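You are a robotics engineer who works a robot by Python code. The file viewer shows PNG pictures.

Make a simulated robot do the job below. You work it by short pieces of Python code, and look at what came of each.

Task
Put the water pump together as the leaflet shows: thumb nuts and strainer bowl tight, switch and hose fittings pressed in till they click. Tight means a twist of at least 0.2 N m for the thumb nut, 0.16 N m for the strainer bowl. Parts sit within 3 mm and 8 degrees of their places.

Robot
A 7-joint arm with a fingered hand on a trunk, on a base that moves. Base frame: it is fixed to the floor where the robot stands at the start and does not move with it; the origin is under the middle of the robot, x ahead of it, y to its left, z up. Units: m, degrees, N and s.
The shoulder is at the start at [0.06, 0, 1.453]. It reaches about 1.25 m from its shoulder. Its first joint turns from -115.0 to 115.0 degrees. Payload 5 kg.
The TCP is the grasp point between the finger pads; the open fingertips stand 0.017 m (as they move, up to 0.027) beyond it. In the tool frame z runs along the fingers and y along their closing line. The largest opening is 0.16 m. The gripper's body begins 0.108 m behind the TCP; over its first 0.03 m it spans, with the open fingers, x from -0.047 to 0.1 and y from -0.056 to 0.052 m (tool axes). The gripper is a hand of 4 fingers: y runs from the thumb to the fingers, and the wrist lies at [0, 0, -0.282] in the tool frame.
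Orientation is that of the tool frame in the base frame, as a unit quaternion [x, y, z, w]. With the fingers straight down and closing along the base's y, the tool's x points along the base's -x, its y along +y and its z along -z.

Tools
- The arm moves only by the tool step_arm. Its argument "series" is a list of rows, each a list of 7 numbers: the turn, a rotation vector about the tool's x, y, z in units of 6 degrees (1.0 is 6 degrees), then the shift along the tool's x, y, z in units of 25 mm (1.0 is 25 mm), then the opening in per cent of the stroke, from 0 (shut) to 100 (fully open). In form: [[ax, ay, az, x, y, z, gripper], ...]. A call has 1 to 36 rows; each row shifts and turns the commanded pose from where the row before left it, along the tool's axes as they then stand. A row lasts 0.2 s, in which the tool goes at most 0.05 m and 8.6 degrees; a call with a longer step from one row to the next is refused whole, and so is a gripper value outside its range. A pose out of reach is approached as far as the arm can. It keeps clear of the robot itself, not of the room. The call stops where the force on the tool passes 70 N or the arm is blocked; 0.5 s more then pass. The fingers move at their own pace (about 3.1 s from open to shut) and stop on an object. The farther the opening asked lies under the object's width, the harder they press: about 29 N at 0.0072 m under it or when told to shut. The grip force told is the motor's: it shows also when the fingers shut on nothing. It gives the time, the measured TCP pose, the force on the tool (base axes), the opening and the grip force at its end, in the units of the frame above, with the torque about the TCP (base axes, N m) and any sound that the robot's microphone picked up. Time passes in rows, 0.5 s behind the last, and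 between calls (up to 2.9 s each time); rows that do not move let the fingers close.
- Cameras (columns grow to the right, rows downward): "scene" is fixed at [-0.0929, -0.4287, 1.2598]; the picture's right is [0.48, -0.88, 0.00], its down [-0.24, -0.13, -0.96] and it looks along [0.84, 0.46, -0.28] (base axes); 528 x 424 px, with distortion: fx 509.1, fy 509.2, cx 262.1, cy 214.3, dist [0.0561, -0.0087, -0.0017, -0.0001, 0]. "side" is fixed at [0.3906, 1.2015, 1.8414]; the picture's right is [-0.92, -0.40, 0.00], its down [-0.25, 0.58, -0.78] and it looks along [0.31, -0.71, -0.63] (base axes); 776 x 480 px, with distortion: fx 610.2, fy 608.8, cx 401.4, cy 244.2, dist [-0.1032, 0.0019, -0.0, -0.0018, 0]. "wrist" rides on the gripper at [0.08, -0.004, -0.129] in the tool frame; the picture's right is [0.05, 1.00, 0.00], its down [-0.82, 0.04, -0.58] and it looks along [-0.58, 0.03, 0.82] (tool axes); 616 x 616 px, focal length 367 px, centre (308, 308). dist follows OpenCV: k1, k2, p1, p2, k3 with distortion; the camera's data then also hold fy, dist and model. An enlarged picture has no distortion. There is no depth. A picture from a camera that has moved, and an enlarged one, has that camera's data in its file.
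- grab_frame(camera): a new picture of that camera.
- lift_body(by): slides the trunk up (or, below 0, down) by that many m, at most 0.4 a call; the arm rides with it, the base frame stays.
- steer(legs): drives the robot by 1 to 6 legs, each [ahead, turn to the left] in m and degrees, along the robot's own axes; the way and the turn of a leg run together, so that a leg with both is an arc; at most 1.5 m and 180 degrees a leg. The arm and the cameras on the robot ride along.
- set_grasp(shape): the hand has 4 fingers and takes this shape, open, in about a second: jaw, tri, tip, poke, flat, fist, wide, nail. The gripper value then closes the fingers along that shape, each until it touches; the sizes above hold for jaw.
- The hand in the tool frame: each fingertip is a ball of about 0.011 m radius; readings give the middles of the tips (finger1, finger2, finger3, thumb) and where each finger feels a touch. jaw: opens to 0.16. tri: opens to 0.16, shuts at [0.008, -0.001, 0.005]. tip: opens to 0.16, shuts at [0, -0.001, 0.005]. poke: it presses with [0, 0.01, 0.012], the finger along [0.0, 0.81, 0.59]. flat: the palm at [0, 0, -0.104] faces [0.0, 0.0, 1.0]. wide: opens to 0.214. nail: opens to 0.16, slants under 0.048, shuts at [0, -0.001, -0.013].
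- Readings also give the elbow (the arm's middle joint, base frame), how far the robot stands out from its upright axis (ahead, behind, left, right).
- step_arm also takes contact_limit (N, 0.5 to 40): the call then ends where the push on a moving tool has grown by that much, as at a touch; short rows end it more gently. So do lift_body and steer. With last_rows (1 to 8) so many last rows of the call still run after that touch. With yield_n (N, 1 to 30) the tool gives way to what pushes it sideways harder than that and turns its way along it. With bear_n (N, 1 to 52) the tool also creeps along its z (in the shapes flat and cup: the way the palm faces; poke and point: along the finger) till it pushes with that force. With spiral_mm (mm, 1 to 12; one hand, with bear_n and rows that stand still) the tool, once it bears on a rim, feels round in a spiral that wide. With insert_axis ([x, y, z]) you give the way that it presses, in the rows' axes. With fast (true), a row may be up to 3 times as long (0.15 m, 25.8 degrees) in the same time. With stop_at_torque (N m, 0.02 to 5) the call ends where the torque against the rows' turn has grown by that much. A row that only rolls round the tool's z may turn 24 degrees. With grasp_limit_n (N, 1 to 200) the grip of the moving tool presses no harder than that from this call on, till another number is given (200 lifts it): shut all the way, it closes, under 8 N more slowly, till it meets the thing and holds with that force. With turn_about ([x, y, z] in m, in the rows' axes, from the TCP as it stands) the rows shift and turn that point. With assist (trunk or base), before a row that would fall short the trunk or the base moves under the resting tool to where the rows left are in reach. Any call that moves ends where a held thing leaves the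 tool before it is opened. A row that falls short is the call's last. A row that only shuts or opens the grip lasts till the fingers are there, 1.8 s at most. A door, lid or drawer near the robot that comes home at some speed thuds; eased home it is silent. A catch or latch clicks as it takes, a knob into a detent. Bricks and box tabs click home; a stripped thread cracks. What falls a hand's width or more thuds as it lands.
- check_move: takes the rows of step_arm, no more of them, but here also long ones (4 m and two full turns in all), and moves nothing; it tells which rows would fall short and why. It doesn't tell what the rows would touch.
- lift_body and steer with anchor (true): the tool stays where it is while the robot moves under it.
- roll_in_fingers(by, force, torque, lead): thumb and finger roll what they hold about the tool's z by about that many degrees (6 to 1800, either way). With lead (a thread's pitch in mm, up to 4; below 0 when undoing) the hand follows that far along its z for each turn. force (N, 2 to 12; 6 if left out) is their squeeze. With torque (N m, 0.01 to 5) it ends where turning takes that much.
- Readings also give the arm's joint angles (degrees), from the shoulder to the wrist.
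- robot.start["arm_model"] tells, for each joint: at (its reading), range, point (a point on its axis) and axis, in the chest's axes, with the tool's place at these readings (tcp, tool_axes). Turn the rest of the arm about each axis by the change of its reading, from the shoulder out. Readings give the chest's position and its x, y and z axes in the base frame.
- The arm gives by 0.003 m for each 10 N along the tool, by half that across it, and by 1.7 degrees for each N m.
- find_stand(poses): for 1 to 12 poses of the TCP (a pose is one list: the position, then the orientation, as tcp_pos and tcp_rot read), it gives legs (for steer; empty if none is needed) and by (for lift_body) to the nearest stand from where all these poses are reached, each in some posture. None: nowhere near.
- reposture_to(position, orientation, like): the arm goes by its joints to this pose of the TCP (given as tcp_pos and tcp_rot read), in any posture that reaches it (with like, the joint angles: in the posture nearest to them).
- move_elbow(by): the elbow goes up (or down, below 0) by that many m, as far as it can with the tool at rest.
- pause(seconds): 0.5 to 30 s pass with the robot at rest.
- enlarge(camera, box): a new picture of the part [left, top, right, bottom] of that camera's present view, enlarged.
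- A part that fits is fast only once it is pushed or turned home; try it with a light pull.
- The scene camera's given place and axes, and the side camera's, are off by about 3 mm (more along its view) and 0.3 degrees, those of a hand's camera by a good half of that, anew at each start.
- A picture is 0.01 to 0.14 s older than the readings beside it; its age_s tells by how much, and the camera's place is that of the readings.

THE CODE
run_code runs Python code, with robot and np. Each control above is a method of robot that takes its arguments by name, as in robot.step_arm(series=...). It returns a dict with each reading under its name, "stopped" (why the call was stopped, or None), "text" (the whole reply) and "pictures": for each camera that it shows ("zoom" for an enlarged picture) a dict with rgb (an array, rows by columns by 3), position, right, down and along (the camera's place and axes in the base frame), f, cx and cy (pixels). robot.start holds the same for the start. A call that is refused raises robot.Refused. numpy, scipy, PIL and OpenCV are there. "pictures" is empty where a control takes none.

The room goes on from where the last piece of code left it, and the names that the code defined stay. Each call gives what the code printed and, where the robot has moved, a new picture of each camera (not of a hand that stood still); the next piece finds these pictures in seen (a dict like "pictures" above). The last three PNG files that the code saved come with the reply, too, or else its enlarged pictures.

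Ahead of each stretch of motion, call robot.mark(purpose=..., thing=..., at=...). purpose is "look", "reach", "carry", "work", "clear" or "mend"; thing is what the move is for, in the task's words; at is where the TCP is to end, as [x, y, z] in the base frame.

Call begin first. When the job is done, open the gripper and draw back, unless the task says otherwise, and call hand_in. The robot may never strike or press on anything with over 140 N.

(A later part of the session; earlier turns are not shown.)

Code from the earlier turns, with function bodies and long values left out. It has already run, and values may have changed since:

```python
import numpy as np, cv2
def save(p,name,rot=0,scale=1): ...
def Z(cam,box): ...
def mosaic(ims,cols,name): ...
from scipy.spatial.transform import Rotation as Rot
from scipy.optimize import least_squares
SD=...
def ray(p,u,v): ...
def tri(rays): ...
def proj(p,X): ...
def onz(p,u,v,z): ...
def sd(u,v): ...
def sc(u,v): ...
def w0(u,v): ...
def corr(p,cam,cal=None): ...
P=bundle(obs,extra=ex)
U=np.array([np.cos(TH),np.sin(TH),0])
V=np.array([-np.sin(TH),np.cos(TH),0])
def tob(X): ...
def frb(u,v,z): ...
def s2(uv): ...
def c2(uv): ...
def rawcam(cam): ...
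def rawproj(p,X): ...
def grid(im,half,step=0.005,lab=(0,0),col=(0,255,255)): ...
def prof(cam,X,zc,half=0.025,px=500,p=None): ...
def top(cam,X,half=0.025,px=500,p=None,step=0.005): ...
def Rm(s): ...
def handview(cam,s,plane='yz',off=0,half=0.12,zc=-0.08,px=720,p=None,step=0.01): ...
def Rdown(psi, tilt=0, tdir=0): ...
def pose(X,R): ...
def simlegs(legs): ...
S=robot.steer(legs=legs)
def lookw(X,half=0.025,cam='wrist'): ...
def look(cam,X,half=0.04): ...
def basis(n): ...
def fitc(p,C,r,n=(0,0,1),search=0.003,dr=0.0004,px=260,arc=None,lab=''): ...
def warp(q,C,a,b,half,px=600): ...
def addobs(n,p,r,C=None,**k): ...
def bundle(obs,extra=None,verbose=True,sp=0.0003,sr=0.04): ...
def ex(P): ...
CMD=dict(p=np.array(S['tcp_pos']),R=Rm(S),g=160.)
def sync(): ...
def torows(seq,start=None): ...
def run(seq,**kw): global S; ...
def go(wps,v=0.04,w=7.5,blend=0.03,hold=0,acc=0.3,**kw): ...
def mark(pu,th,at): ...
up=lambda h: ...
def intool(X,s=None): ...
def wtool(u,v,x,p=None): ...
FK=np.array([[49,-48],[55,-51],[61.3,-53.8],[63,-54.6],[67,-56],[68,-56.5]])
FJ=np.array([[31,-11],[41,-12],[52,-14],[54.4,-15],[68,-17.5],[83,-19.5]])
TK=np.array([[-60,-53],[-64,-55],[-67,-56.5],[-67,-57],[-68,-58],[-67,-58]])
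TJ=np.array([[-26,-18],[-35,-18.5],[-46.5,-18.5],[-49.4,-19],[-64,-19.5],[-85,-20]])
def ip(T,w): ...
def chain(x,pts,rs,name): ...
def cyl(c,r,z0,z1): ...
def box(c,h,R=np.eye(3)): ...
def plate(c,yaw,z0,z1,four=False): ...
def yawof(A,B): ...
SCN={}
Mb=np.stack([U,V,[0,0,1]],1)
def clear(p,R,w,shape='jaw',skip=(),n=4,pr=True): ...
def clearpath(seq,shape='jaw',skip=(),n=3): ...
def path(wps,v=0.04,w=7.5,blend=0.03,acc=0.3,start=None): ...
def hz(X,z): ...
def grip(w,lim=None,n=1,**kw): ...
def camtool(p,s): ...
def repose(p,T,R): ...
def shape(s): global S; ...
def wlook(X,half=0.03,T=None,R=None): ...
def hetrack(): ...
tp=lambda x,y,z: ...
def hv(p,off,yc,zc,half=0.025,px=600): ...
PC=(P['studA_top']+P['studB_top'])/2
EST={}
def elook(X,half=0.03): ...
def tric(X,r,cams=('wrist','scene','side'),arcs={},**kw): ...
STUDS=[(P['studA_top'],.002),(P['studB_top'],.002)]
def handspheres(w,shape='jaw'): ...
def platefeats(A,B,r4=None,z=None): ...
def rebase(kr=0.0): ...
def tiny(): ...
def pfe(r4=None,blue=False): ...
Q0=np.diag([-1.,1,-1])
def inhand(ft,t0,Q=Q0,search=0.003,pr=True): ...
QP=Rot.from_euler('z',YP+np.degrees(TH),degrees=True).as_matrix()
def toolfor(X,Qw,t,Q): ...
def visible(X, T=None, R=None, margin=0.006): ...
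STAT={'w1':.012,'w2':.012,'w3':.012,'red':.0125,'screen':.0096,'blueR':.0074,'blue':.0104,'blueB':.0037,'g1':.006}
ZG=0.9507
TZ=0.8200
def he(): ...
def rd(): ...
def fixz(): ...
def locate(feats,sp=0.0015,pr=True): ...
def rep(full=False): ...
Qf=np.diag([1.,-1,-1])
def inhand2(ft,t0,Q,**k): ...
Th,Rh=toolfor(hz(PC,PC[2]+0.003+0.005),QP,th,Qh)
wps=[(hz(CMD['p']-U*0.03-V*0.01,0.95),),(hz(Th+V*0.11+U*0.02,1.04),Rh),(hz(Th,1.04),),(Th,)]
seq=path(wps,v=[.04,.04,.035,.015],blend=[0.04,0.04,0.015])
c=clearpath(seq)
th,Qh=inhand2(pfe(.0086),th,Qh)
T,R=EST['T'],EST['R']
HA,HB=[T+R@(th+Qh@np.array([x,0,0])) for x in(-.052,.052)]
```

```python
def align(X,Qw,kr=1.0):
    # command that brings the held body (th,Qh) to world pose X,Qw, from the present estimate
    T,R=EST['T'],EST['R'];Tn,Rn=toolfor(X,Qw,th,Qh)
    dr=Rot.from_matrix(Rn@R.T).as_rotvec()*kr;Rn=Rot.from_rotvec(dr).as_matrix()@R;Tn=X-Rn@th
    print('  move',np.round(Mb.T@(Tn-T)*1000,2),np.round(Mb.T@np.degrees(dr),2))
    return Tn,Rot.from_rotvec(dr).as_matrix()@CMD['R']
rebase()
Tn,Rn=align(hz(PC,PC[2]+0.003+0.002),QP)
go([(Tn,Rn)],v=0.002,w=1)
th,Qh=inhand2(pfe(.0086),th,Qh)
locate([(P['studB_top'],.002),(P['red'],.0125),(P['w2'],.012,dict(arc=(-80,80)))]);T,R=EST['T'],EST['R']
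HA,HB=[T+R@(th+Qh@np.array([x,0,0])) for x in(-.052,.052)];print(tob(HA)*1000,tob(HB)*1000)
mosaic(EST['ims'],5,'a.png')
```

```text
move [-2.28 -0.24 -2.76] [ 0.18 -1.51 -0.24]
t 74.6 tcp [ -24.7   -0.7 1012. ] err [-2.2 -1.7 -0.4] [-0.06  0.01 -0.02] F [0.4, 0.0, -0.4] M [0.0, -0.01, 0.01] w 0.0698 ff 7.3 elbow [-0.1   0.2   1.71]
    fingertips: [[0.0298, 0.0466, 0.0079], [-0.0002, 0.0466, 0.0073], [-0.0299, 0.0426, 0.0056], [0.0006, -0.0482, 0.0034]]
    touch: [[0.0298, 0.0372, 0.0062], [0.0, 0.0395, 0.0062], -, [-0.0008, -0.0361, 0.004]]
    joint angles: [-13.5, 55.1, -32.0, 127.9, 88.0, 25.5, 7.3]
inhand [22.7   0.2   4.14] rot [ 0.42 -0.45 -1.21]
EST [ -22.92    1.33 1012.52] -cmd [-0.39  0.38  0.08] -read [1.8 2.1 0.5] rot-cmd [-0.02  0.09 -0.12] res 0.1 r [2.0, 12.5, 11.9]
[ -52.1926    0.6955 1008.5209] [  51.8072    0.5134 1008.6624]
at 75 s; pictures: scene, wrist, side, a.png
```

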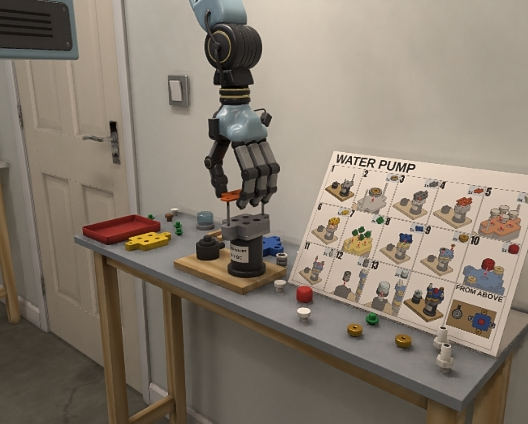

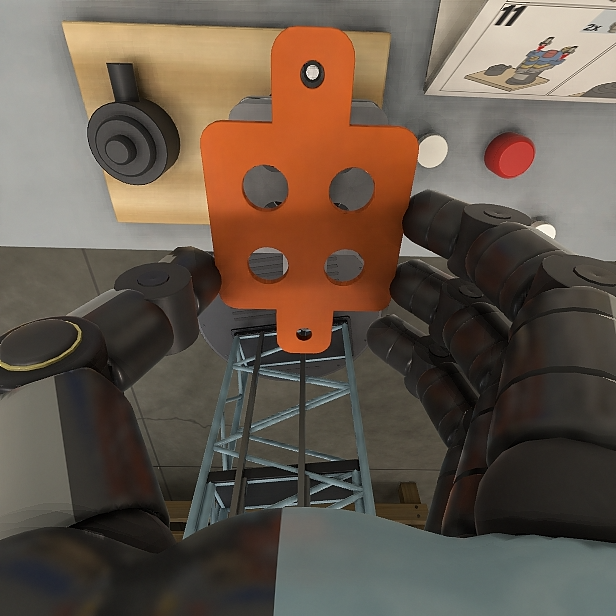

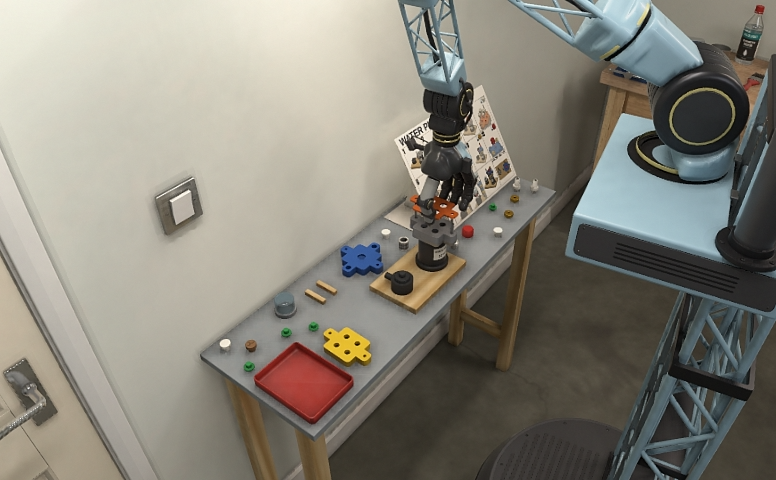

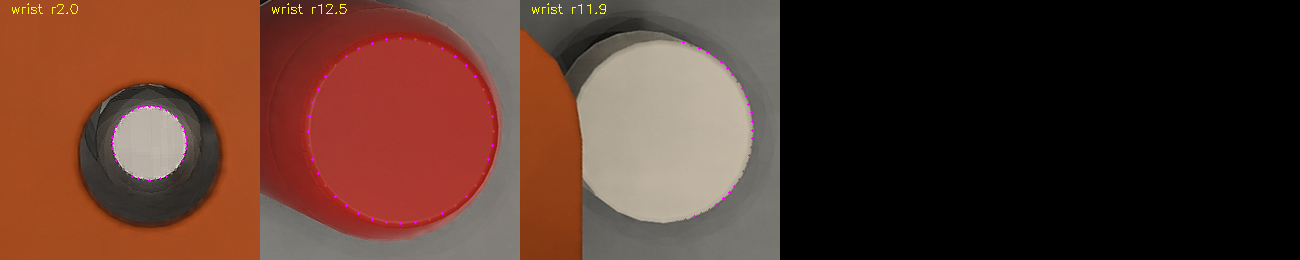

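```python
rebase()
a=CMD['p']+U*0.0003-V*0.0001;zt=ZG+0.003+th[2]
go([(a-up(0.008),),(hz(a,zt+0.004),),(hz(a,zt-0.0005),)],v=[0.0025,0.005,0.0025],blend=0.001,contact_limit=3)
if S['stopped']: fixz()
th,Qh=inhand2(pfe(.0086),th,Qh)
locate(STUDS);T,R=EST['T'],EST['R'];print('plate top',tob(T+R@th)*1000,np.degrees(Rot.from_matrix(R@Qh@QP.T).as_rotvec()))
mosaic([look('scene',hz(PC,0.96),0.06)['rgb'],look('side',hz(PC,0.96),0.06)['rgb']],2,'b.png')
```

```text
t 77.7 tcp [-24.1   1.3 959.3] err [-1.5  0.   2. ] [-0.08  0.13 -0.02] F [0.5, -0.7, 2.5] M [0.0, -0.02, 0.05] w 0.0694 ff 6.5 elbow [-0.07  0.2   1.66]
    fingertips: [[0.0295, 0.0464, 0.0065], [-0.0002, 0.0466, 0.0073], [-0.0299, 0.0426, 0.0056], [0.0006, -0.0482, 0.0034]]
    touch: [[0.0287, 0.0378, 0.0067], [-0.0004, 0.0372, 0.0063], -, [-0.0004, -0.0388, 0.0038]]
    joint angles: [-11.5, 61.4, -29.0, 125.0, 97.7, 25.2, -0.5]
inhand [22.51 -0.    3.69] rot [-0.05 -0.46 -1.29]
EST [-22.05   0.6  958.25] -cmd [ 0.57 -0.62  0.91] -read [ 2.  -0.7 -1.1] rot-cmd [-0.06  0.13  0.05] res 0.0 r [2.0, 2.0]
plate top [  0.4851   0.1463 954.7488] [-0.2127  0.0396  0.0333]
at 78 s; pictures: scene, wrist, side, b.png
```

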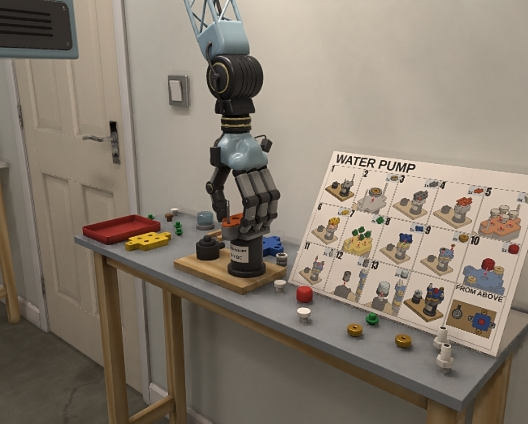

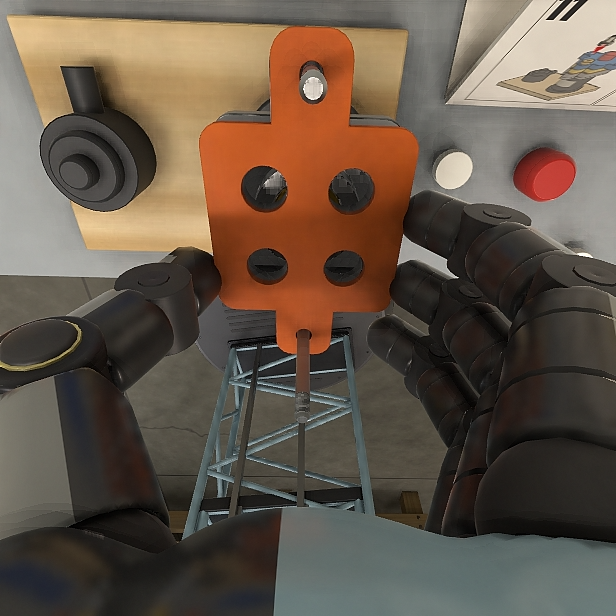

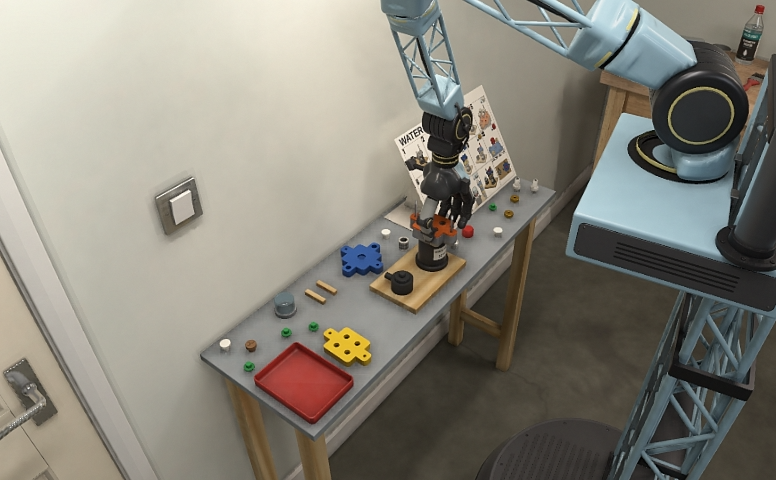

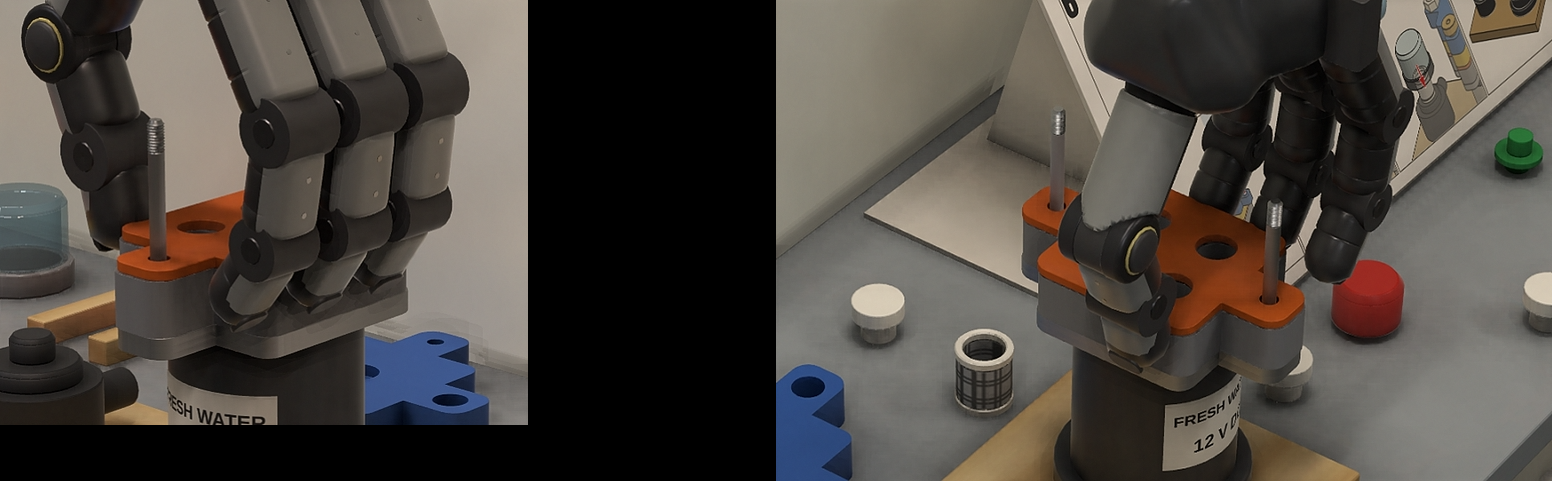

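```python
ZO=0.9543
SCN['stack']=plate((0,0),0,.9235,ZO)
EXT=[(34,-108),(80,-65),(106,-35),(123.5,-14)]
def scan(X,w,shape,skip,tilt=0,tdir=180,rng=range(-240,91,15)):
    out=[]
    for y in rng:
        c=clear(X,Rdown(y,tilt,tdir),w,shape,skip=skip,n=1)[0];out.append('%d:%.0f %s/%s'%(y,c[0],c[1],c[2]))
    print('  '+' | '.join(out))
for n in('w1','w2','w3','w4'):
    print(n);scan(P[n]-up(.0035),33,'nail',[n])
print('w4 tilt');scan(P['w4']-up(.0035),33,'nail',['w4'],tilt=12)
```

```text
w1
  -240:3 red/th_1 | -225:4 red/th_1 | -210:12 red/th_1 | -195:-4 nut1/sq2 | -180:-8 nut1/sq2 | -165:-4 g1/sq2 | -150:-8 nut1/sq2 | -135:0 leaflet/f1_2 | -120:-12 leaflet/f1_2 | -105:-12 leaflet/f1_2 | -90:-13 leaflet/f1_2 | -75:-12 leaflet/f3_2 | -60:-12 leaflet/f3_2 | -45:-3 red/sq2 | -30:-6 red/sq2 | -15:-0 w2/f3_2 | 0:17 w2/sq2 | 15:21 board/f3_2 | 30:30 nut1/th_1 | 45:40 nut1/th_1 | 60:47 red/th_2 | 75:36 red/th_2 | 90:22 red/th_1
w2
  -240:-4 stack/palm | -225:-6 stack/palm | -210:-6 stack/palm | -195:-17 motor/th_0 | -180:-23 motor/th_0 | -165:-14 motor/th_0 | -150:-16 leaflet/sq1 | -135:-15 leaflet/f1_1 | -120:-16 leaflet/f1_0 | -105:-16 leaflet/f1_0 | -90:-15 leaflet/f3_1 | -75:-17 leaflet/f3_0 | -60:-14 leaflet/sq0 | -45:-13 flange/f1_0 | -30:-32 motor/f1_1 | -15:-39 motor/f1_1 | 0:-23 foot/sq2 | 15:-45 motor/f3_1 | 30:-26 motor/f3_0 | 45:-13 flange/f3_0 | 60:-9 flange/f3_0 | 75:-9 leaflet/th_1 | 90:-11 leaflet/th_1
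w3
  -240:-11 board/sq2 | -225:-11 leaflet/f3_2 | -210:-21 wall/cam | -195:-28 wall/cam | -180:-30 wall/cam | -165:-26 wall/cam | -150:-25 wall/f1_2 | -135:-46 wall/f1_2 | -120:-59 wall/f1_2 | -105:-65 wall/f1_2 | -90:-61 wall/f1_2 | -75:-65 wall/f3_2 | -60:-59 wall/f3_2 | -45:-46 wall/f3_2 | -30:-25 wall/f3_2 | -15:-15 blue/sq2 | 0:-15 blue/sq2 | 15:-15 blue/sq2 | 30:-15 blue/sq2 | 45:-12 blue/sq2 | 60:-20 leaflet/cam | 75:-11 wall/th_0 | 90:-13 wall/th_0
w4
  -240:-39 wall/th_0 | -225:-43 wall/cam | -210:-56 wall/cam | -195:-64 wall/cam | -180:-66 wall/cam | -165:-62 wall/cam | -150:-61 wall/f1_2 | -135:-82 wall/f1_2 | -120:-95 wall/f1_2 | -105:-100 wall/f1_2 | -90:-96 wall/f1_2 | -75:-100 wall/f3_2 | -60:-95 wall/f3_2 | -45:-82 wall/f3_2 | -30:-61 wall/f3_2 | -15:-34 wall/f3_2 | 0:-30 lightsw/wrist | 15:-30 lightsw/wrist | 30:-30 lightsw/wrist | 45:-30 wall/palm | 60:-39 wall/th_0 | 75:-46 wall/th_0 | 90:-49 wall/th_0
w4 tilt
  -240:-26 wall/th_0 | -225:-15 wall/th_0 | -210:-25 wall/cam | -195:-33 wall/cam | -180:-34 wall/cam | -165:-31 wall/cam | -150:-56 wall/f1_2 | -135:-76 wall/f1_2 | -120:-89 wall/f1_2 | -105:-94 wall/f1_2 | -90:-91 wall/f1_2 | -75:-94 wall/f3_2 | -60:-89 wall/f3_2 | -45:-76 wall/f3_2 | -30:-56 wall/f3_2 | -15:-30 wall/f3_2 | 0:-2 wall/sq2 | 15:0 wall/box | 30:-0 wall/th_0 | 45:-15 wall/th_0 | 60:-26 wall/th_0 | 75:-32 wall/th_0 | 90:-35 wall/th_0
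at 78 s; pictures: none, as the robot has not moved
```

```python
save(SD[5],'a.png')
s5=corr(SD[5],'side')
print('prop foot',tob(onz(s5,919-776,1053-962,TZ+.003)),tob(onz(s5,1055-776,1112-962,TZ+.003)))
SCN['leafbase']=box(np.array([.132,-.298,TZ+.0015]),np.array([.096,.211,.0015]))
SCN['prop']=box(np.array([.15,-.32,TZ+.06]),np.array([.07,.165,.06]))
SCN['blocks']=box(np.array([.152,.251,TZ+.006]),np.array([.035,.03,.006]))
def Rl_(psi,lean=0,roll=0):
    # lean: hand body toward its own +x (camera side); roll: body toward +y (finger side)
    return Rdown(psi)@Rot.from_euler('y',-lean,degrees=True).as_matrix()@Rot.from_euler('x',roll,degrees=True).as_matrix()
print(Mb.T@(-Rl_(0,10)[:,2]),Mb.T@(-Rl_(0,0,10)[:,2]))
SCN['table']=box(np.array([.067,.022,TZ-.01]),np.array([.171,.531,.01]))
def search(X,w,shape,skip,zt=0,leans=(-20,-10,0,10,15,20,25),rolls=(0,),rng=range(-240,101,10),n=8):
    out=[]
    for y in rng:
        for l in leans:
            for r in rolls:
                R=Rl_(y,l,r);c=clear(X-R[:,2]*zt,R,w,shape,skip=skip,n=2);out.append((c[0][0],y,l,r,c))
    out.sort(key=lambda o:-o[0]+abs(o[2])*0.1+abs(o[3])*0.3)
    for o in out[:n]: print('  ',o[1:])
SCN.pop('prop')
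for n in('w2','w3','w4'):
    print(n,'nail');search(P[n]-up(.0035),33,'nail',[n,'table'],n=5)
    print(n,'jaw');search(P[n]-up(.003),33,'jaw',[n,'table'],zt=.005,n=5,leans=(-10,0,10,15))
```

```text
prop foot [ 0.2153 -0.1706  0.823 ] [ 0.1348 -0.1707  0.823 ]
[-0.1736 -0.      0.9848] [-0.      0.1736  0.9848]
w2 nail
   (-240, 10, 0, [(1.9, 'leaflet', 'th_1'), (11.2, 'w1', 'f1_2')])
   (50, 25, 0, [(2.2, 'board', 'sq2'), (3.7, 'leaflet', 'th_1')])
   (50, 20, 0, [(-0.3, 'board', 'sq2'), (3.1, 'leaflet', 'th_1')])
   (-210, 10, 0, [(-1.4, 'leaflet', 'cam'), (3.0, 'flange', 'th_0')])
   (-240, 15, 0, [(-1.9, 'leaflet', 'th_0'), (9.2, 'w1', 'f1_2')])
w2 jaw
   (-100, 0, 0, [(-2.1, 'leaflet', 'f2_1'), (6.4, 'stack', 'palm')])
   (80, 10, 0, [(-1.3, 'leaflet', 'th_0'), (-0.5, 'board', 'f3_2')])
   (-240, 0, 0, [(-2.4, 'red', 'f1_2'), (-0.6, 'stack', 'palm')])
   (100, 0, 0, [(-2.4, 'leaflet', 'th_0'), (4.6, 'stack', 'box')])
   (80, 15, 0, [(-1.1, 'leaflet', 'th_0'), (0.3, 'board', 'nail')])
w3 nail
   (-230, 0, 0, [(-2.7, 'wall', 'cam'), (-2.4, 'board', 'sq2')])
   (-210, -10, 0, [(-3.2, 'leafbase', 'sq2'), (-2.0, 'leaflet', 'f3_1')])
   (-200, -10, 0, [(-3.2, 'leafbase', 'sq2'), (-2.2, 'wall', 'cam')])
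   (-170, -10, 0, [(-3.2, 'leafbase', 'sq2'), (-2.8, 'wall', 'cam')])
   (-190, -10, 0, [(-4.2, 'wall', 'cam'), (-3.2, 'leafbase', 'sq2')])
w3 jaw
   (0, 0, 0, [(4.2, 'blue', 'f2_2'), (6.0, 'wall', 'box')])
   (10, 0, 0, [(4.0, 'leaflet', 'palm'), (4.5, 'blue', 'f2_2')])
   (20, 0, 0, [(3.1, 'leaflet', 'palm'), (5.0, 'screen', 'f1_2')])
   (-210, -10, 0, [(2.3, 'wall', 'cam'), (6.6, 'screen', 'f3_2')])
   (-10, 0, 0, [(1.0, 'blue', 'f1_2'), (6.8, 'wall', 'box')])
w4 nail
   (10, 25, 0, [(17.4, 'wall', 'sq2'), (22.0, 'brown', 'th_2')])
   (10, 20, 0, [(16.5, 'wall', 'sq2'), (23.2, 'brown', 'th_2')])
   (20, 25, 0, [(13.7, 'wall', 'th_1'), (26.9, 'brown', 'th_2')])
   (20, 20, 0, [(12.2, 'wall', 'th_1'), (28.1, 'brown', 'th_2')])
   (20, 15, 0, [(6.7, 'wall', 'box'), (29.3, 'brown', 'th_2')])
w4 jaw
   (20, 15, 0, [(7.9, 'wall', 'box'), (20.8, 'g4', 'f1_1')])
   (10, 15, 0, [(3.2, 'wall', 'f3_2'), (24.5, 'brown', 'th_2')])
   (30, 15, 0, [(2.6, 'wall', 'th_0'), (13.1, 'g4', 'f1_1')])
   (0, 15, 0, [(-1.9, 'wall', 'f3_2'), (18.8, 'brown', 'th_2')])
   (20, 10, 0, [(-3.7, 'wall', 'box'), (16.3, 'lightsw', 'wrist')])
at 78 s; pictures: a.png
```

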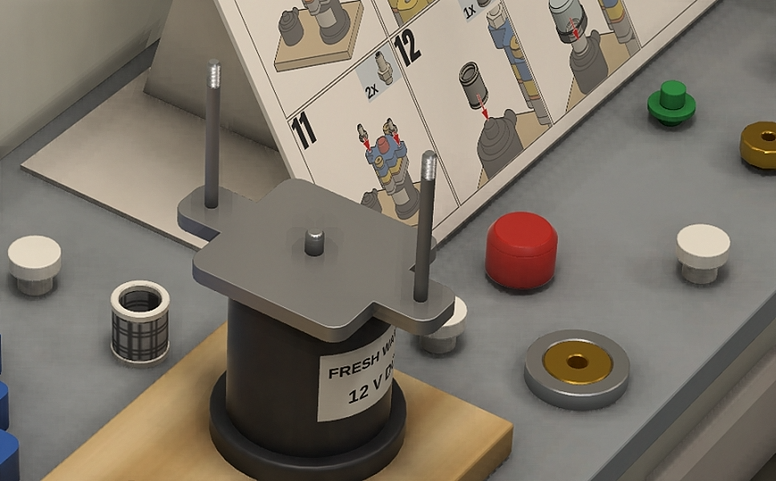

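```python
FK=FK+[1.3,0];FJ=FJ+[1.3,0];TK=TK+[1.3,0];TJ=TJ+[1.3,0]
_chain=chain
def chain(x,pts,rs,name):
    rs=list(rs)
    if name.startswith('f') and rs[1]==15: rs[1]=13.8
    return _chain(x,pts,rs,name)
print('nail');search(P['w2']-up(.0035),31,'nail',['w2','table'],n=6,leans=(0,4,8,12,16),rolls=(-3,0,3),rng=list(range(-250,-200,4)))
search(P['w2']-up(.0035),31,'nail',['w2','table'],n=4,leans=(15,20,25,30),rolls=(0,3),rng=list(range(46,70,3)))
print('jaw');search(P['w2']-up(.003),31,'jaw',['w2','table'],zt=.005,n=6,leans=(-8,-4,0,4),rolls=(-7,-5,-3,0),rng=range(-120,-70,4))
search(P['w2']-up(.003),31,'jaw',['w2','table'],zt=.005,n=4,leans=(0,4,8),rolls=(-3,0,3),rng=range(-270,-220,4))
```

```text
nail
   (-238, 4, 3, [(6.2, 'leaflet', 'th_1'), (7.3, 'stack', 'palm')])
   (-238, 8, 0, [(4.3, 'leaflet', 'th_1'), (7.8, 'w1', 'f1_2')])
   (-214, 8, 0, [(3.8, 'stack', 'palm'), (4.2, 'flange', 'th_0')])
   (-238, 4, 0, [(3.3, 'stack', 'palm'), (5.6, 'leaflet', 'th_2')])
   (-238, 8, 3, [(4.6, 'leaflet', 'th_1'), (6.8, 'w1', 'f1_2')])
   (-234, 8, -3, [(4.2, 'w1', 'f1_2'), (4.7, 'stack', 'palm')])
   (46, 30, 0, [(4.5, 'board', 'sq2'), (6.8, 'foot', 'sq2')])
   (49, 30, 0, [(4.5, 'board', 'sq2'), (5.5, 'leaflet', 'th_1')])
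   (52, 30, 0, [(3.6, 'leaflet', 'th_1'), (4.5, 'board', 'sq2')])
   (46, 25, 0, [(2.2, 'board', 'sq2'), (5.7, 'foot', 'sq2')])
jaw
   (-100, 0, -7, [(2.2, 'leaflet', 'f2_1'), (4.7, 'stack', 'palm')])
   (-100, -4, -7, [(2.4, 'leaflet', 'f2_1'), (7.5, 'board', 'f1_2')])
   (-96, 0, -7, [(1.8, 'leaflet', 'f2_1'), (4.7, 'board', 'f1_2')])
   (-100, -8, -7, [(2.5, 'leaflet', 'f2_1'), (8.6, 'board', 'f1_2')])
   (-92, 0, -7, [(1.6, 'leaflet', 'f2_1'), (2.8, 'board', 'f1_2')])
   (-96, -4, -7, [(1.9, 'leaflet', 'f2_1'), (5.6, 'board', 'f1_2')])
   (-254, 0, 3, [(4.3, 'leaflet', 'nail'), (5.6, 'red', 'f1_2')])
   (-258, 0, 3, [(3.6, 'leaflet', 'th_0'), (5.0, 'stack', 'box')])
   (-250, 0, 3, [(3.6, 'red', 'f1_2'), (4.6, 'leaflet', 'nail')])
   (-250, 4, 3, [(3.6, 'red', 'f1_2'), (4.7, 'leaflet', 'nail')])
at 78 s; pictures: none, as the robot has not moved
```

```python
W3=P['w3'].copy();g3_=W3+up(0.0028);R3=Rdown(3)
st=dict(CMD);st['p']=EST['T'].copy();st['g']=86
rebase()
wps=[(hz(CMD['p'],1.005),Rdown(-180),None),(frb(0.0,0.03,1.06),Rdown(-135)),(frb(0.10,0.07,1.04),Rdown(-25),33),(frb(0.158,0.012,0.97),R3),(frb(0.162,0.0,0.90),),(hz(W3-U*0.001,TZ+.046),)]
CMD['g']=86
seq=path(wps,w=8.2,blend=[0.03,0.04,0.04,0.03,0.02]);print(len(seq),[s[2] for s in seq]);print(clearpath(seq,skip=['stack','flange','motor'],n=6))
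print(robot.check_move(series=torows(seq[:36]))['text'])
print(clear(g3_,R3,33,'jaw',skip=['w3'],n=6))
CMD['g']=68
tiny()
```

```text
30 [86.0, 86.0, 86.0, 86.0, 86.0, 86.0, 86.0, 86.0, 33.0, 33.0, 33.0, 33.0, 33.0, 33.0, 33.0, 33.0, 33.0, 33.0, 33.0, 33.0, 33.0, 33.0, 33.0, 33.0, 33.0, 33.0, 33.0, 33.0, 33.0, 33.0]
[(6.6, 'leaflet', 'palm', 29), (7.1, 'wall', 'box', 29), (13.9, 'w3', 'nail', 29), (16.4, 'screen', 'f1_2', 29), (17.1, 'studB', 'cam', 28), (21.9, 'blue', 'f2_2', 29)]
every row is in reach
fingertips at the last pose, as now bent (base frame): [[0.921, 0.089, 0.859], [0.951, 0.084, 0.86], [0.979, 0.074, 0.86], [0.933, -0.009, 0.862]]
[(3.8, 'table', 'nail'), (4.1, 'blue', 'f2_2'), (6.1, 'wall', 'box'), (6.6, 'leaflet', 'palm'), (14.9, 'screen', 'f1_2'), (19.1, 'stack', 'cam')]
at 78 s; pictures: scene, wrist, side, z.png
```

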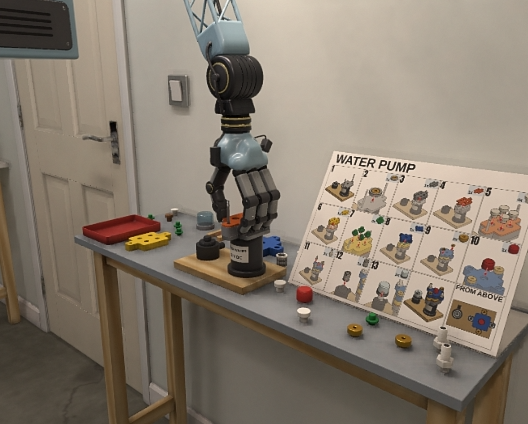

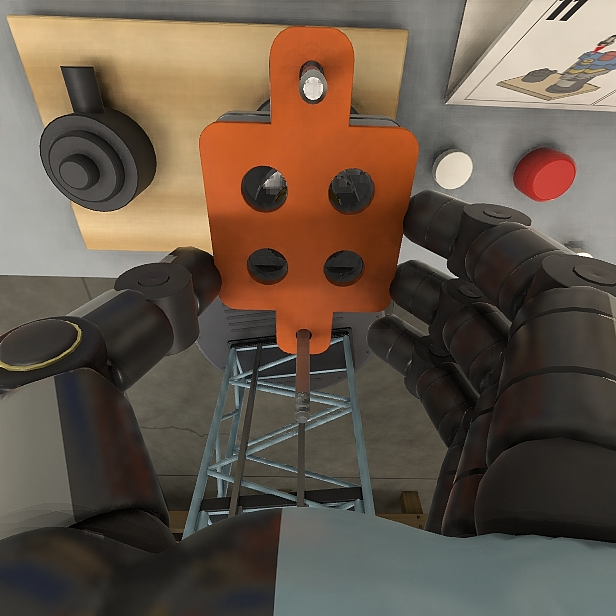

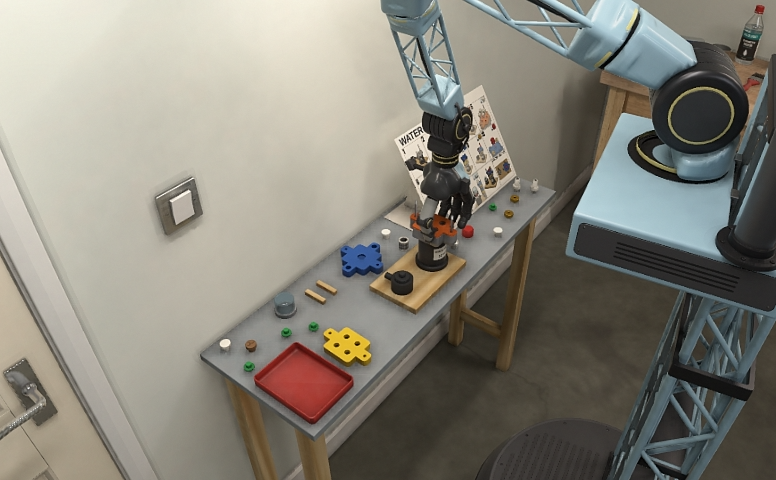

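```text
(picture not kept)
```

```python
mark('clear','orange plate',hz(CMD['p'],1.03))
grip(86,200,n=1)
mark('reach','white piston',g3_)
wps[-1]=(hz(W3-U*0.002+V*0.002,TZ+.048),)
run(path(wps,v=[.04,.04,.04,.035,.025,.015],w=8.2,blend=[0.03,0.04,0.04,0.03,0.02]))
print([n for n in STAT if visible(P[n])])
locate([(P['w3'],.012),(P['screen'],.0096)]);mosaic(EST['ims'],6,'a.png')
save(look('side',CMD['p']+up(0.12),0.14),'b.png')
```

```text
t 79.1 tcp [-24.5  -0.3 958. ] err [-2.5 -0.9 -0.2] [-0.08  0.13 -0.02] F [0.0, -0.4, -0.4] M [-0.02, 0.0, 0.01] w 0.0844 ff 0.0 elbow [-0.07  0.2   1.66]
    mean force: [0.04, -0.15, 1.02]
    fingertips: [[0.0297, 0.0528, 0.007], [0.0001, 0.0533, 0.0059], [-0.0299, 0.0536, 0.0057], [0.0007, -0.0547, 0.0048]]
    joint angles: [-11.5, 61.5, -29.0, 125.0, 98.0, 25.3, -0.9]
t 86.0 tcp [161.9 -20.5 867.6] err [-1.1 -0.7 -0.4] [-0.19 -0.26  0.06] F [0.9, 1.1, -0.3] M [0.0, -0.02, -0.01] w 0.0332 ff 0.1 elbow [-0.01  0.05  1.57]
    fingertips: [[0.0293, 0.0272, 0.0063], [0.0, 0.0264, 0.0065], [-0.0302, 0.0265, 0.006], [0.0004, -0.0295, 0.0048]]
    joint angles: [9.3, 71.0, -8.4, 92.1, 25.0, 18.6, -119.1]
['w3', 'screen']
EST [160.46 -19.99 867.43] -cmd [-2.53 -0.12 -0.57] -read [-1.5  0.5 -0.2] rot-cmd [-0.2  -0.17  0.14] res 0.0 r [11.9, 9.5]
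at 86 s; pictures: scene, wrist, side, a.png, b.png
```

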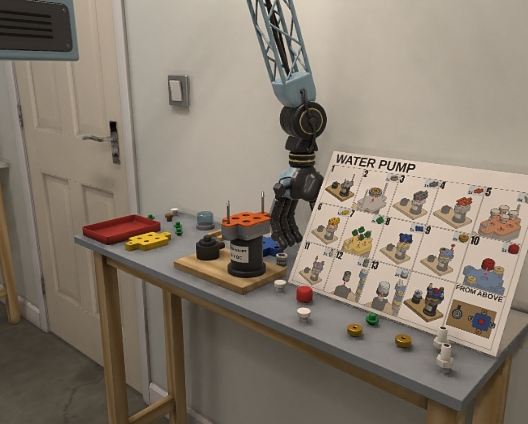

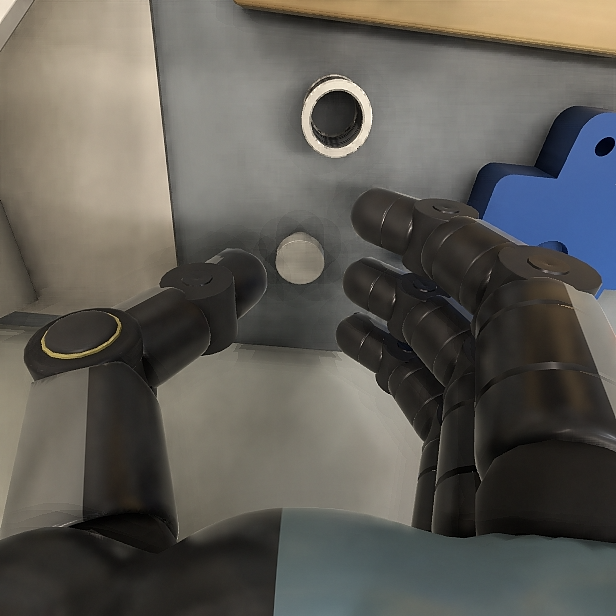

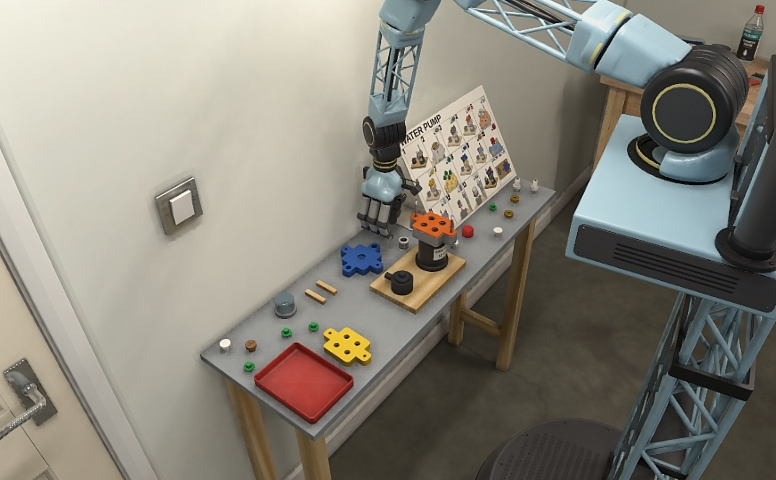

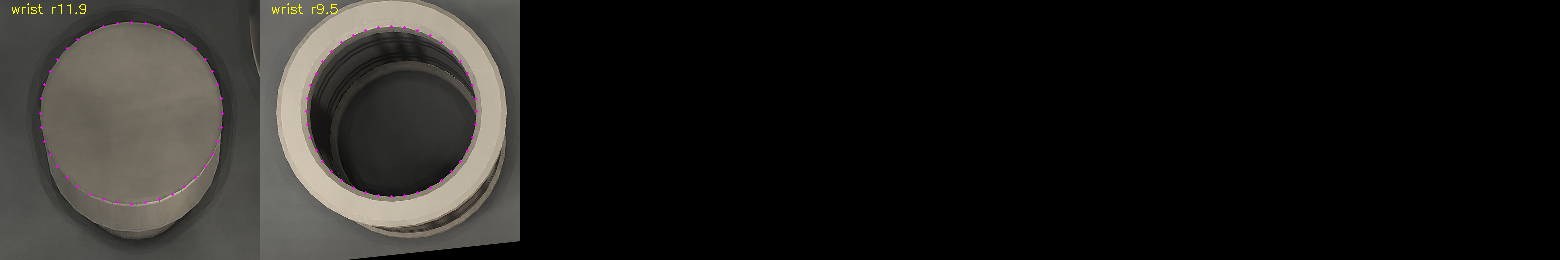

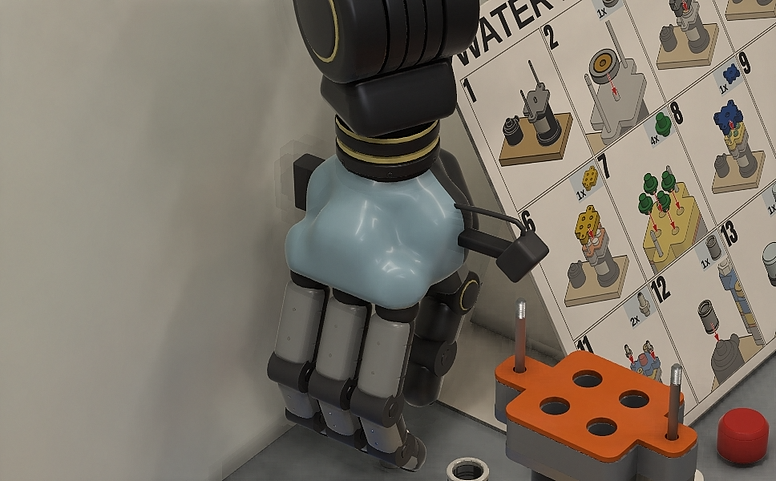

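```python
rebase()
go([(hz(W3,TZ+.040),),(g3_,)],v=[.005,.004],blend=0.003,contact_limit=3)
if S['stopped']: fixz()
locate([(P['w3'],.012),(P['screen'],.0096)]);print(EST['R'].T@(W3-EST['T'])*1000);tiny()
```

```text
t 87.8 tcp [164.1 -22.8 842.6] err [-0.9 -0.9 -0.2] [-0.19 -0.26  0.06] F [0.2, -0.7, 0.1] M [-0.02, -0.01, -0.05] w 0.0332 ff 0.0 elbow [-0.01  0.05  1.55]
    fingertips: [[0.0293, 0.0272, 0.0063], [0.0, 0.0264, 0.0065], [-0.0302, 0.0265, 0.006], [0.0004, -0.0295, 0.0048]]
    joint angles: [9.7, 73.8, -8.0, 89.5, 24.5, 18.3, -118.6]
EST [164.26 -21.7  842.41] -cmd [-0.74  0.17 -0.4 ] -read [ 0.1  1.1 -0.2] rot-cmd [-0.2  -0.18  0.08] res 0.0 r [11.9, 9.5]
[-0.7183 -0.1958  2.4025]
at 88 s; pictures: scene, wrist, side, z.png
```

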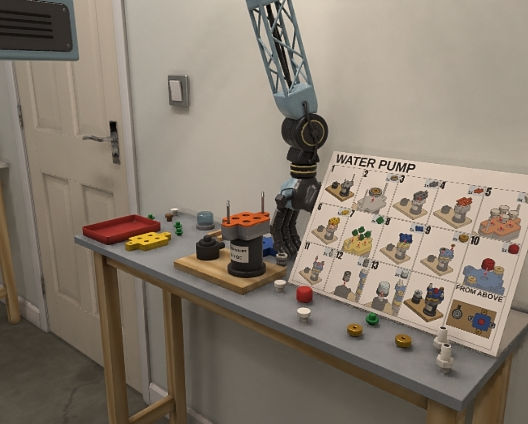

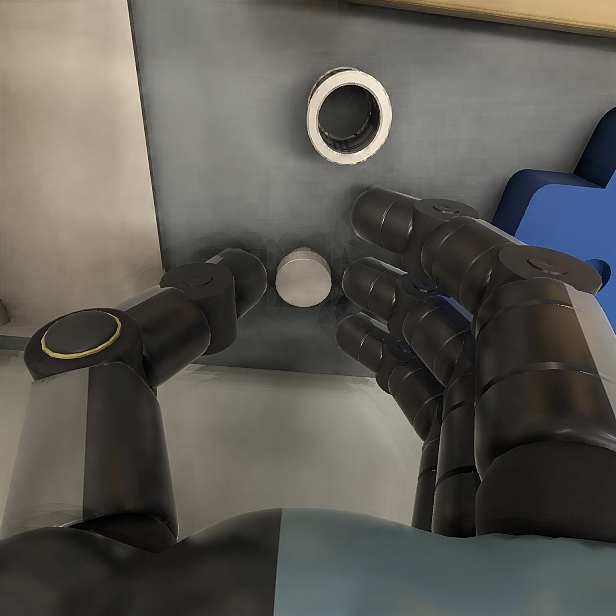

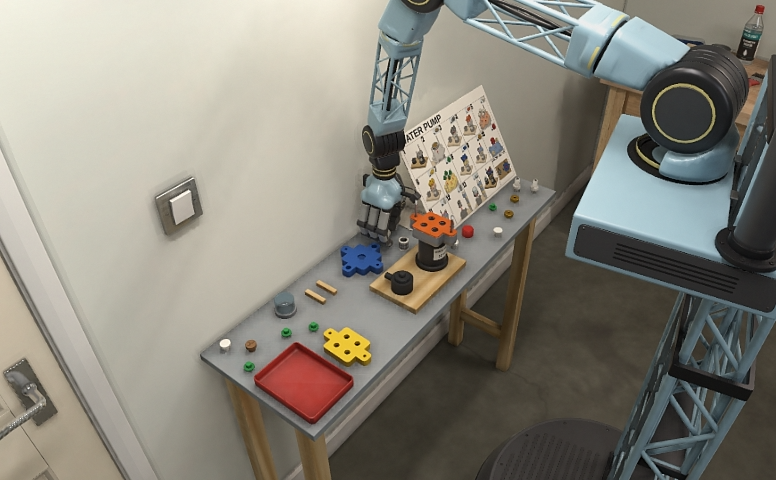

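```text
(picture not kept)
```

```python
rebase()
grip(16,6,n=2)
HOLE={(i,j):hz(PC+QP@np.array([i*.016,j*.016,0]),ZO) for i in(-1,1) for j in(-1,1)}
mark('carry','white piston',HOLE[1,1]+up(0.02))
go([(CMD['p']+up(0.022)-U*0.001,)],v=0.008)
def topfit(t0,r=.012,n0=None,pr=True):
    # held round part: centre of its top face in the tool frame, depth from its apparent size
    T,R=CMD['p'],CMD['R'];X=T+R@t0;p=wlook(X,r+.008,T,R);q=corr(p,'wrist');n=np.array([0,0,1.]) if n0 is None else n0
    for it in range(2):
        f=fitc(p,X,r,n=n,dr=0.0004,search=0.003);X=q['position']+(f['X']-q['position'])*(r/f['r'])
    t=R.T@(X-T);EST['ims']=[f['im']]
    if pr: print('held',np.round(t*1000,2),'r',round(f['r']*1000,2))
    return t
th=topfit(np.array([-.0007,0,.0024]),.01195);mosaic([EST['ims'][0],wlook(CMD['p'],0.03)['rgb']],2,'a.png')
```

```text
t 89.3 tcp [164.2 -22.8 842.8] err [-0.  -1.1  0.4] [-0.19 -0.26  0.06] F [0.4, -0.5, 0.0] M [0.01, -0.01, -0.01] w 0.0209 ff 6.0 elbow [-0.01  0.05  1.55]
    mean force: [0.02, 0.25, 0.02]
    fingertips: [[0.0295, 0.0173, 0.0066], [-0.0003, 0.0212, 0.0058], [-0.0303, 0.0166, 0.0047], [0.0, -0.0222, 0.0023]]
    touch: [-, [0.0004, 0.0124, 0.0056], -, [0.0003, -0.0122, 0.0029]]
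    joint angles: [9.7, 73.8, -8.0, 89.5, 24.5, 18.3, -118.6]
t 90.6 tcp [164.8 -21.7 866.7] err [1.5 0.  2.3] [-0.19 -0.26  0.06] F [-0.3, 0.2, -0.3] M [0.02, 0.01, 0.01] w 0.0164 ff 3.3 elbow [-0.01  0.04  1.57]
    fingertips: [[0.0307, 0.0157, 0.0054], [-0.0005, 0.0209, 0.0072], [-0.0308, 0.0148, 0.0054], [0.0001, -0.0208, 0.0041]]
    touch: [-, [0.0002, 0.0119, 0.0066], -, [-0.001, -0.0108, 0.0031]]
    joint angles: [9.7, 71.4, -8.1, 91.3, 24.0, 18.8, -118.3]
held [-1.94  1.11  5.13] r 11.95
at 91 s; pictures: scene, wrist, side, a.png
```

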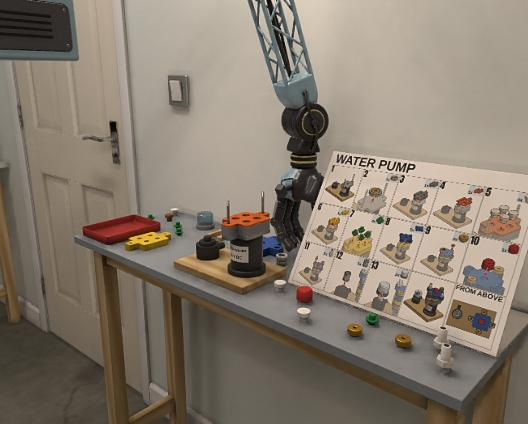

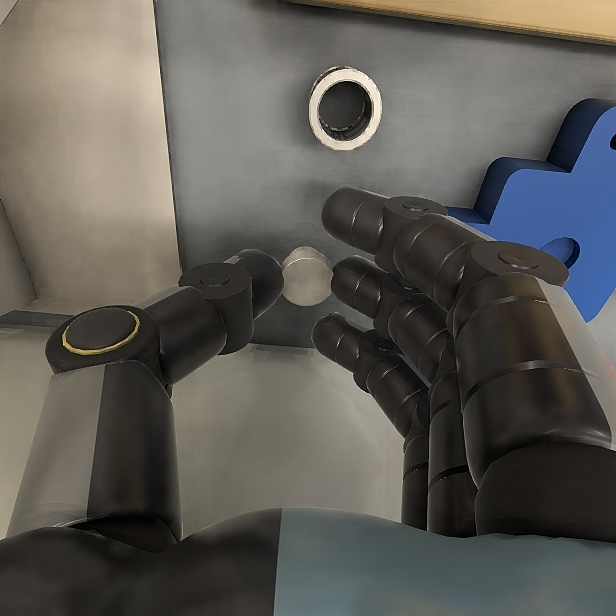

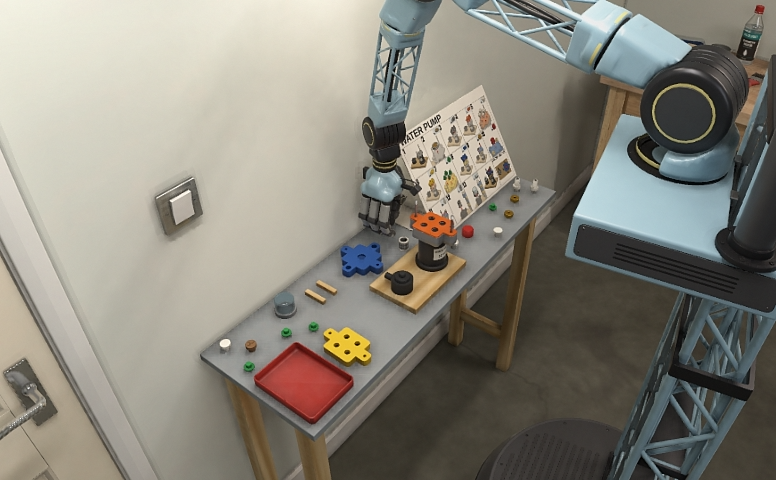

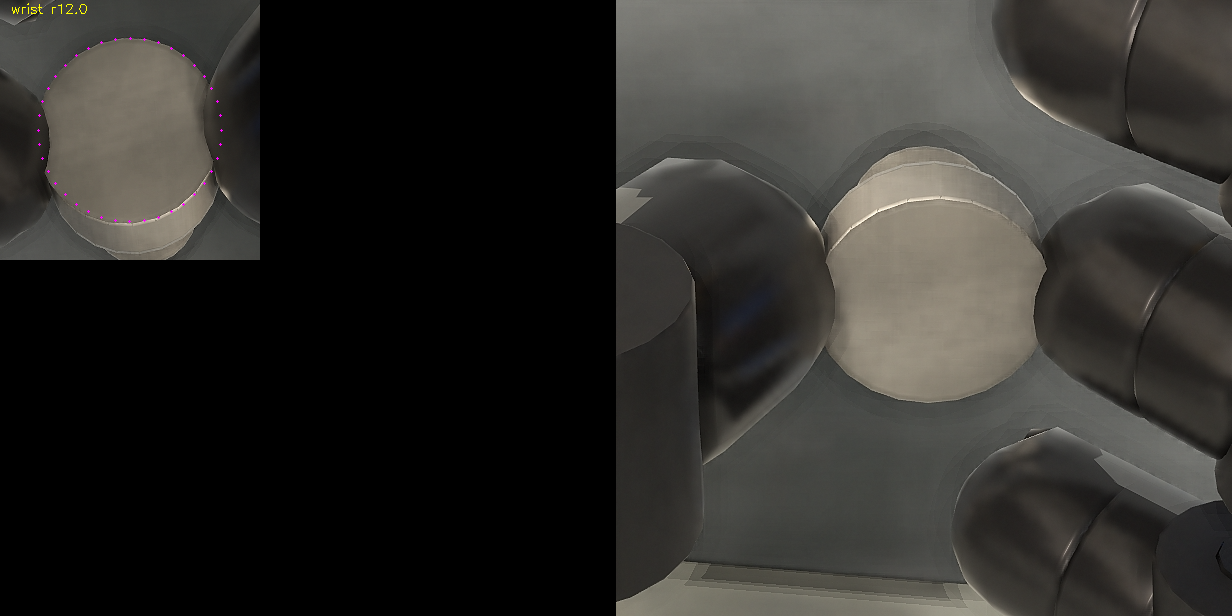

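```python
a=look('scene',CMD['p']-up(0.01),0.03);b=look('side',CMD['p']-up(0.01),0.03)
mosaic([a['rgb'],b['rgb']],2,'a.png')
def cylfit(t0,prof_,pics,n0=None,sig=(0.002,0.1),iters=4,rng=(0.0012,0.0008,0.0005,0.0004),show=True):
    # fit pose (top centre X, axis n) of a round part to edges; prof_: (r, depth under top, part) part: 'all','near','sil'
    X=np.array(t0,float);n=np.array([0,0,1.]) if n0 is None else np.array(n0,float);X0=X.copy();n00=n.copy()
    Q=[corr(p,p['cam']) for p in pics]
    G=[]
    for q in Q:
        f=np.log(q['rgb'].astype(np.float32)+12);G.append(cv2.GaussianBlur(f,(0,0),1.0))
    def pts(X,n,q):
        a,b=basis(n);view=q['position']-X;view-=n*(view@n);view/=np.linalg.norm(view);s=np.cross(n,view);out=[]
        for r,dz,part in prof_:
            if part=='sil':
                for sg in(-1,1):
                    for z in np.linspace(dz[0],dz[1],6): out.append((X-n*z+s*sg*r,s*sg))
                continue
            th_=np.linspace(0,2*np.pi,48,endpoint=False) if part=='all' else np.radians(np.linspace(-part,part,max(5,int(part/4))))
            for t in th_: e=view*np.cos(t)+s*np.sin(t);out.append((X-n*dz+e*r,e,np.cross(n,e)))
        P_=np.array([o[0] for o in out]);Tn=np.array([o[2] if len(o)>2 else n for o in out]);return P_,Tn
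    for it in range(iters):
        meas=[]
        for q,g in zip(Q,G):
            P_,Tn=pts(X,n,q);uv=proj(q,P_);t=proj(q,P_+Tn*1e-4)-uv;t/=np.linalg.norm(t,axis=1)[:,None]+1e-12;nn=np.stack([-t[:,1],t[:,0]],1)
            sc_=q['f']/np.linalg.norm(X-q['position']);ds=np.linspace(-1,1,41)*max(rng[min(it,len(rng)-1)]*sc_,2.5)
            xy=(uv[:,None]+ds[None,:,None]*nn[:,None]-.5).astype(np.float32)
            pr=cv2.remap(g,xy[...,0],xy[...,1],cv2.INTER_CUBIC);gr=np.linalg.norm(np.gradient(pr,axis=1),axis=-1)/(ds[1]-ds[0])
            gr=gr*np.exp(-.5*(np.linspace(-1,1,41)/1.0)**2);k=gr.argmax(1);st_=gr.max(1)
            dark=pr[:,[0,-1]].mean(-1).min(1)
            ok=(k>0)&(k<40)&(st_>0.012)
            meas.append((uv+ds[k][:,None]*nn,nn,ok,sc_))
        a,b=basis(n00)
        def res(y):
            nn_=n00+a*y[3]+b*y[4];nn_/=np.linalg.norm(nn_);r=[]
            for q,(m,nv,ok,sc_) in zip(Q,meas):
                P_,_=pts(X0+y[:3],nn_,q);r+=list((((proj(q,P_)-m)*nv).sum(1)/sc_/max(0.00008,0.5/sc_))[ok])
            return np.r_[r,y[:3]/sig[0],y[3:]/sig[1]]
        y0=np.r_[X-X0,(n/(n@n00))@a,(n/(n@n00))@b]
        s=least_squares(res,y0,x_scale=[.001]*3+[.05]*2,loss='cauchy',f_scale=1.0)
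        X=X0+s.x[:3];n=n00+a*s.x[3]+b*s.x[4];n/=np.linalg.norm(n)
    ims=[]
    for q in Q:
        P_,_=pts(X,n,q);uv=proj(q,P_);c=uv.mean(0);h=np.abs(uv-c).max()*1.35;k=400/(2*h)
        im=cv2.warpAffine(q['rgb'],np.array([[k,0,200-k*(c[0]-.5)],[0,k,200-k*(c[1]-.5)]]),(400,400),flags=cv2.INTER_CUBIC)
        for p in (uv-c)*k+200: cv2.circle(im,(int(round(p[0])),int(round(p[1]))),1,(255,0,255),-1)
        ims.append(im)
    EST['cims']=ims
    return X,n
PIST=[(.012,0.0002,'all'),(.012,.0078,70),(.008,.0198,35)]
T,R=CMD['p'],CMD['R']
X,n=cylfit(T+R@np.array([-.001,.001,.004]),PIST,[wlook(T,0.025,T,R)])
print(R.T@(X-T)*1000,np.degrees(Mb.T@n)[:2]);mosaic(EST['cims'],2,'b.png')
```

```text
[-1.1229  1.4674  3.8512] [-0.1949  3.8297]
at 91 s; pictures: a.png, b.png
```

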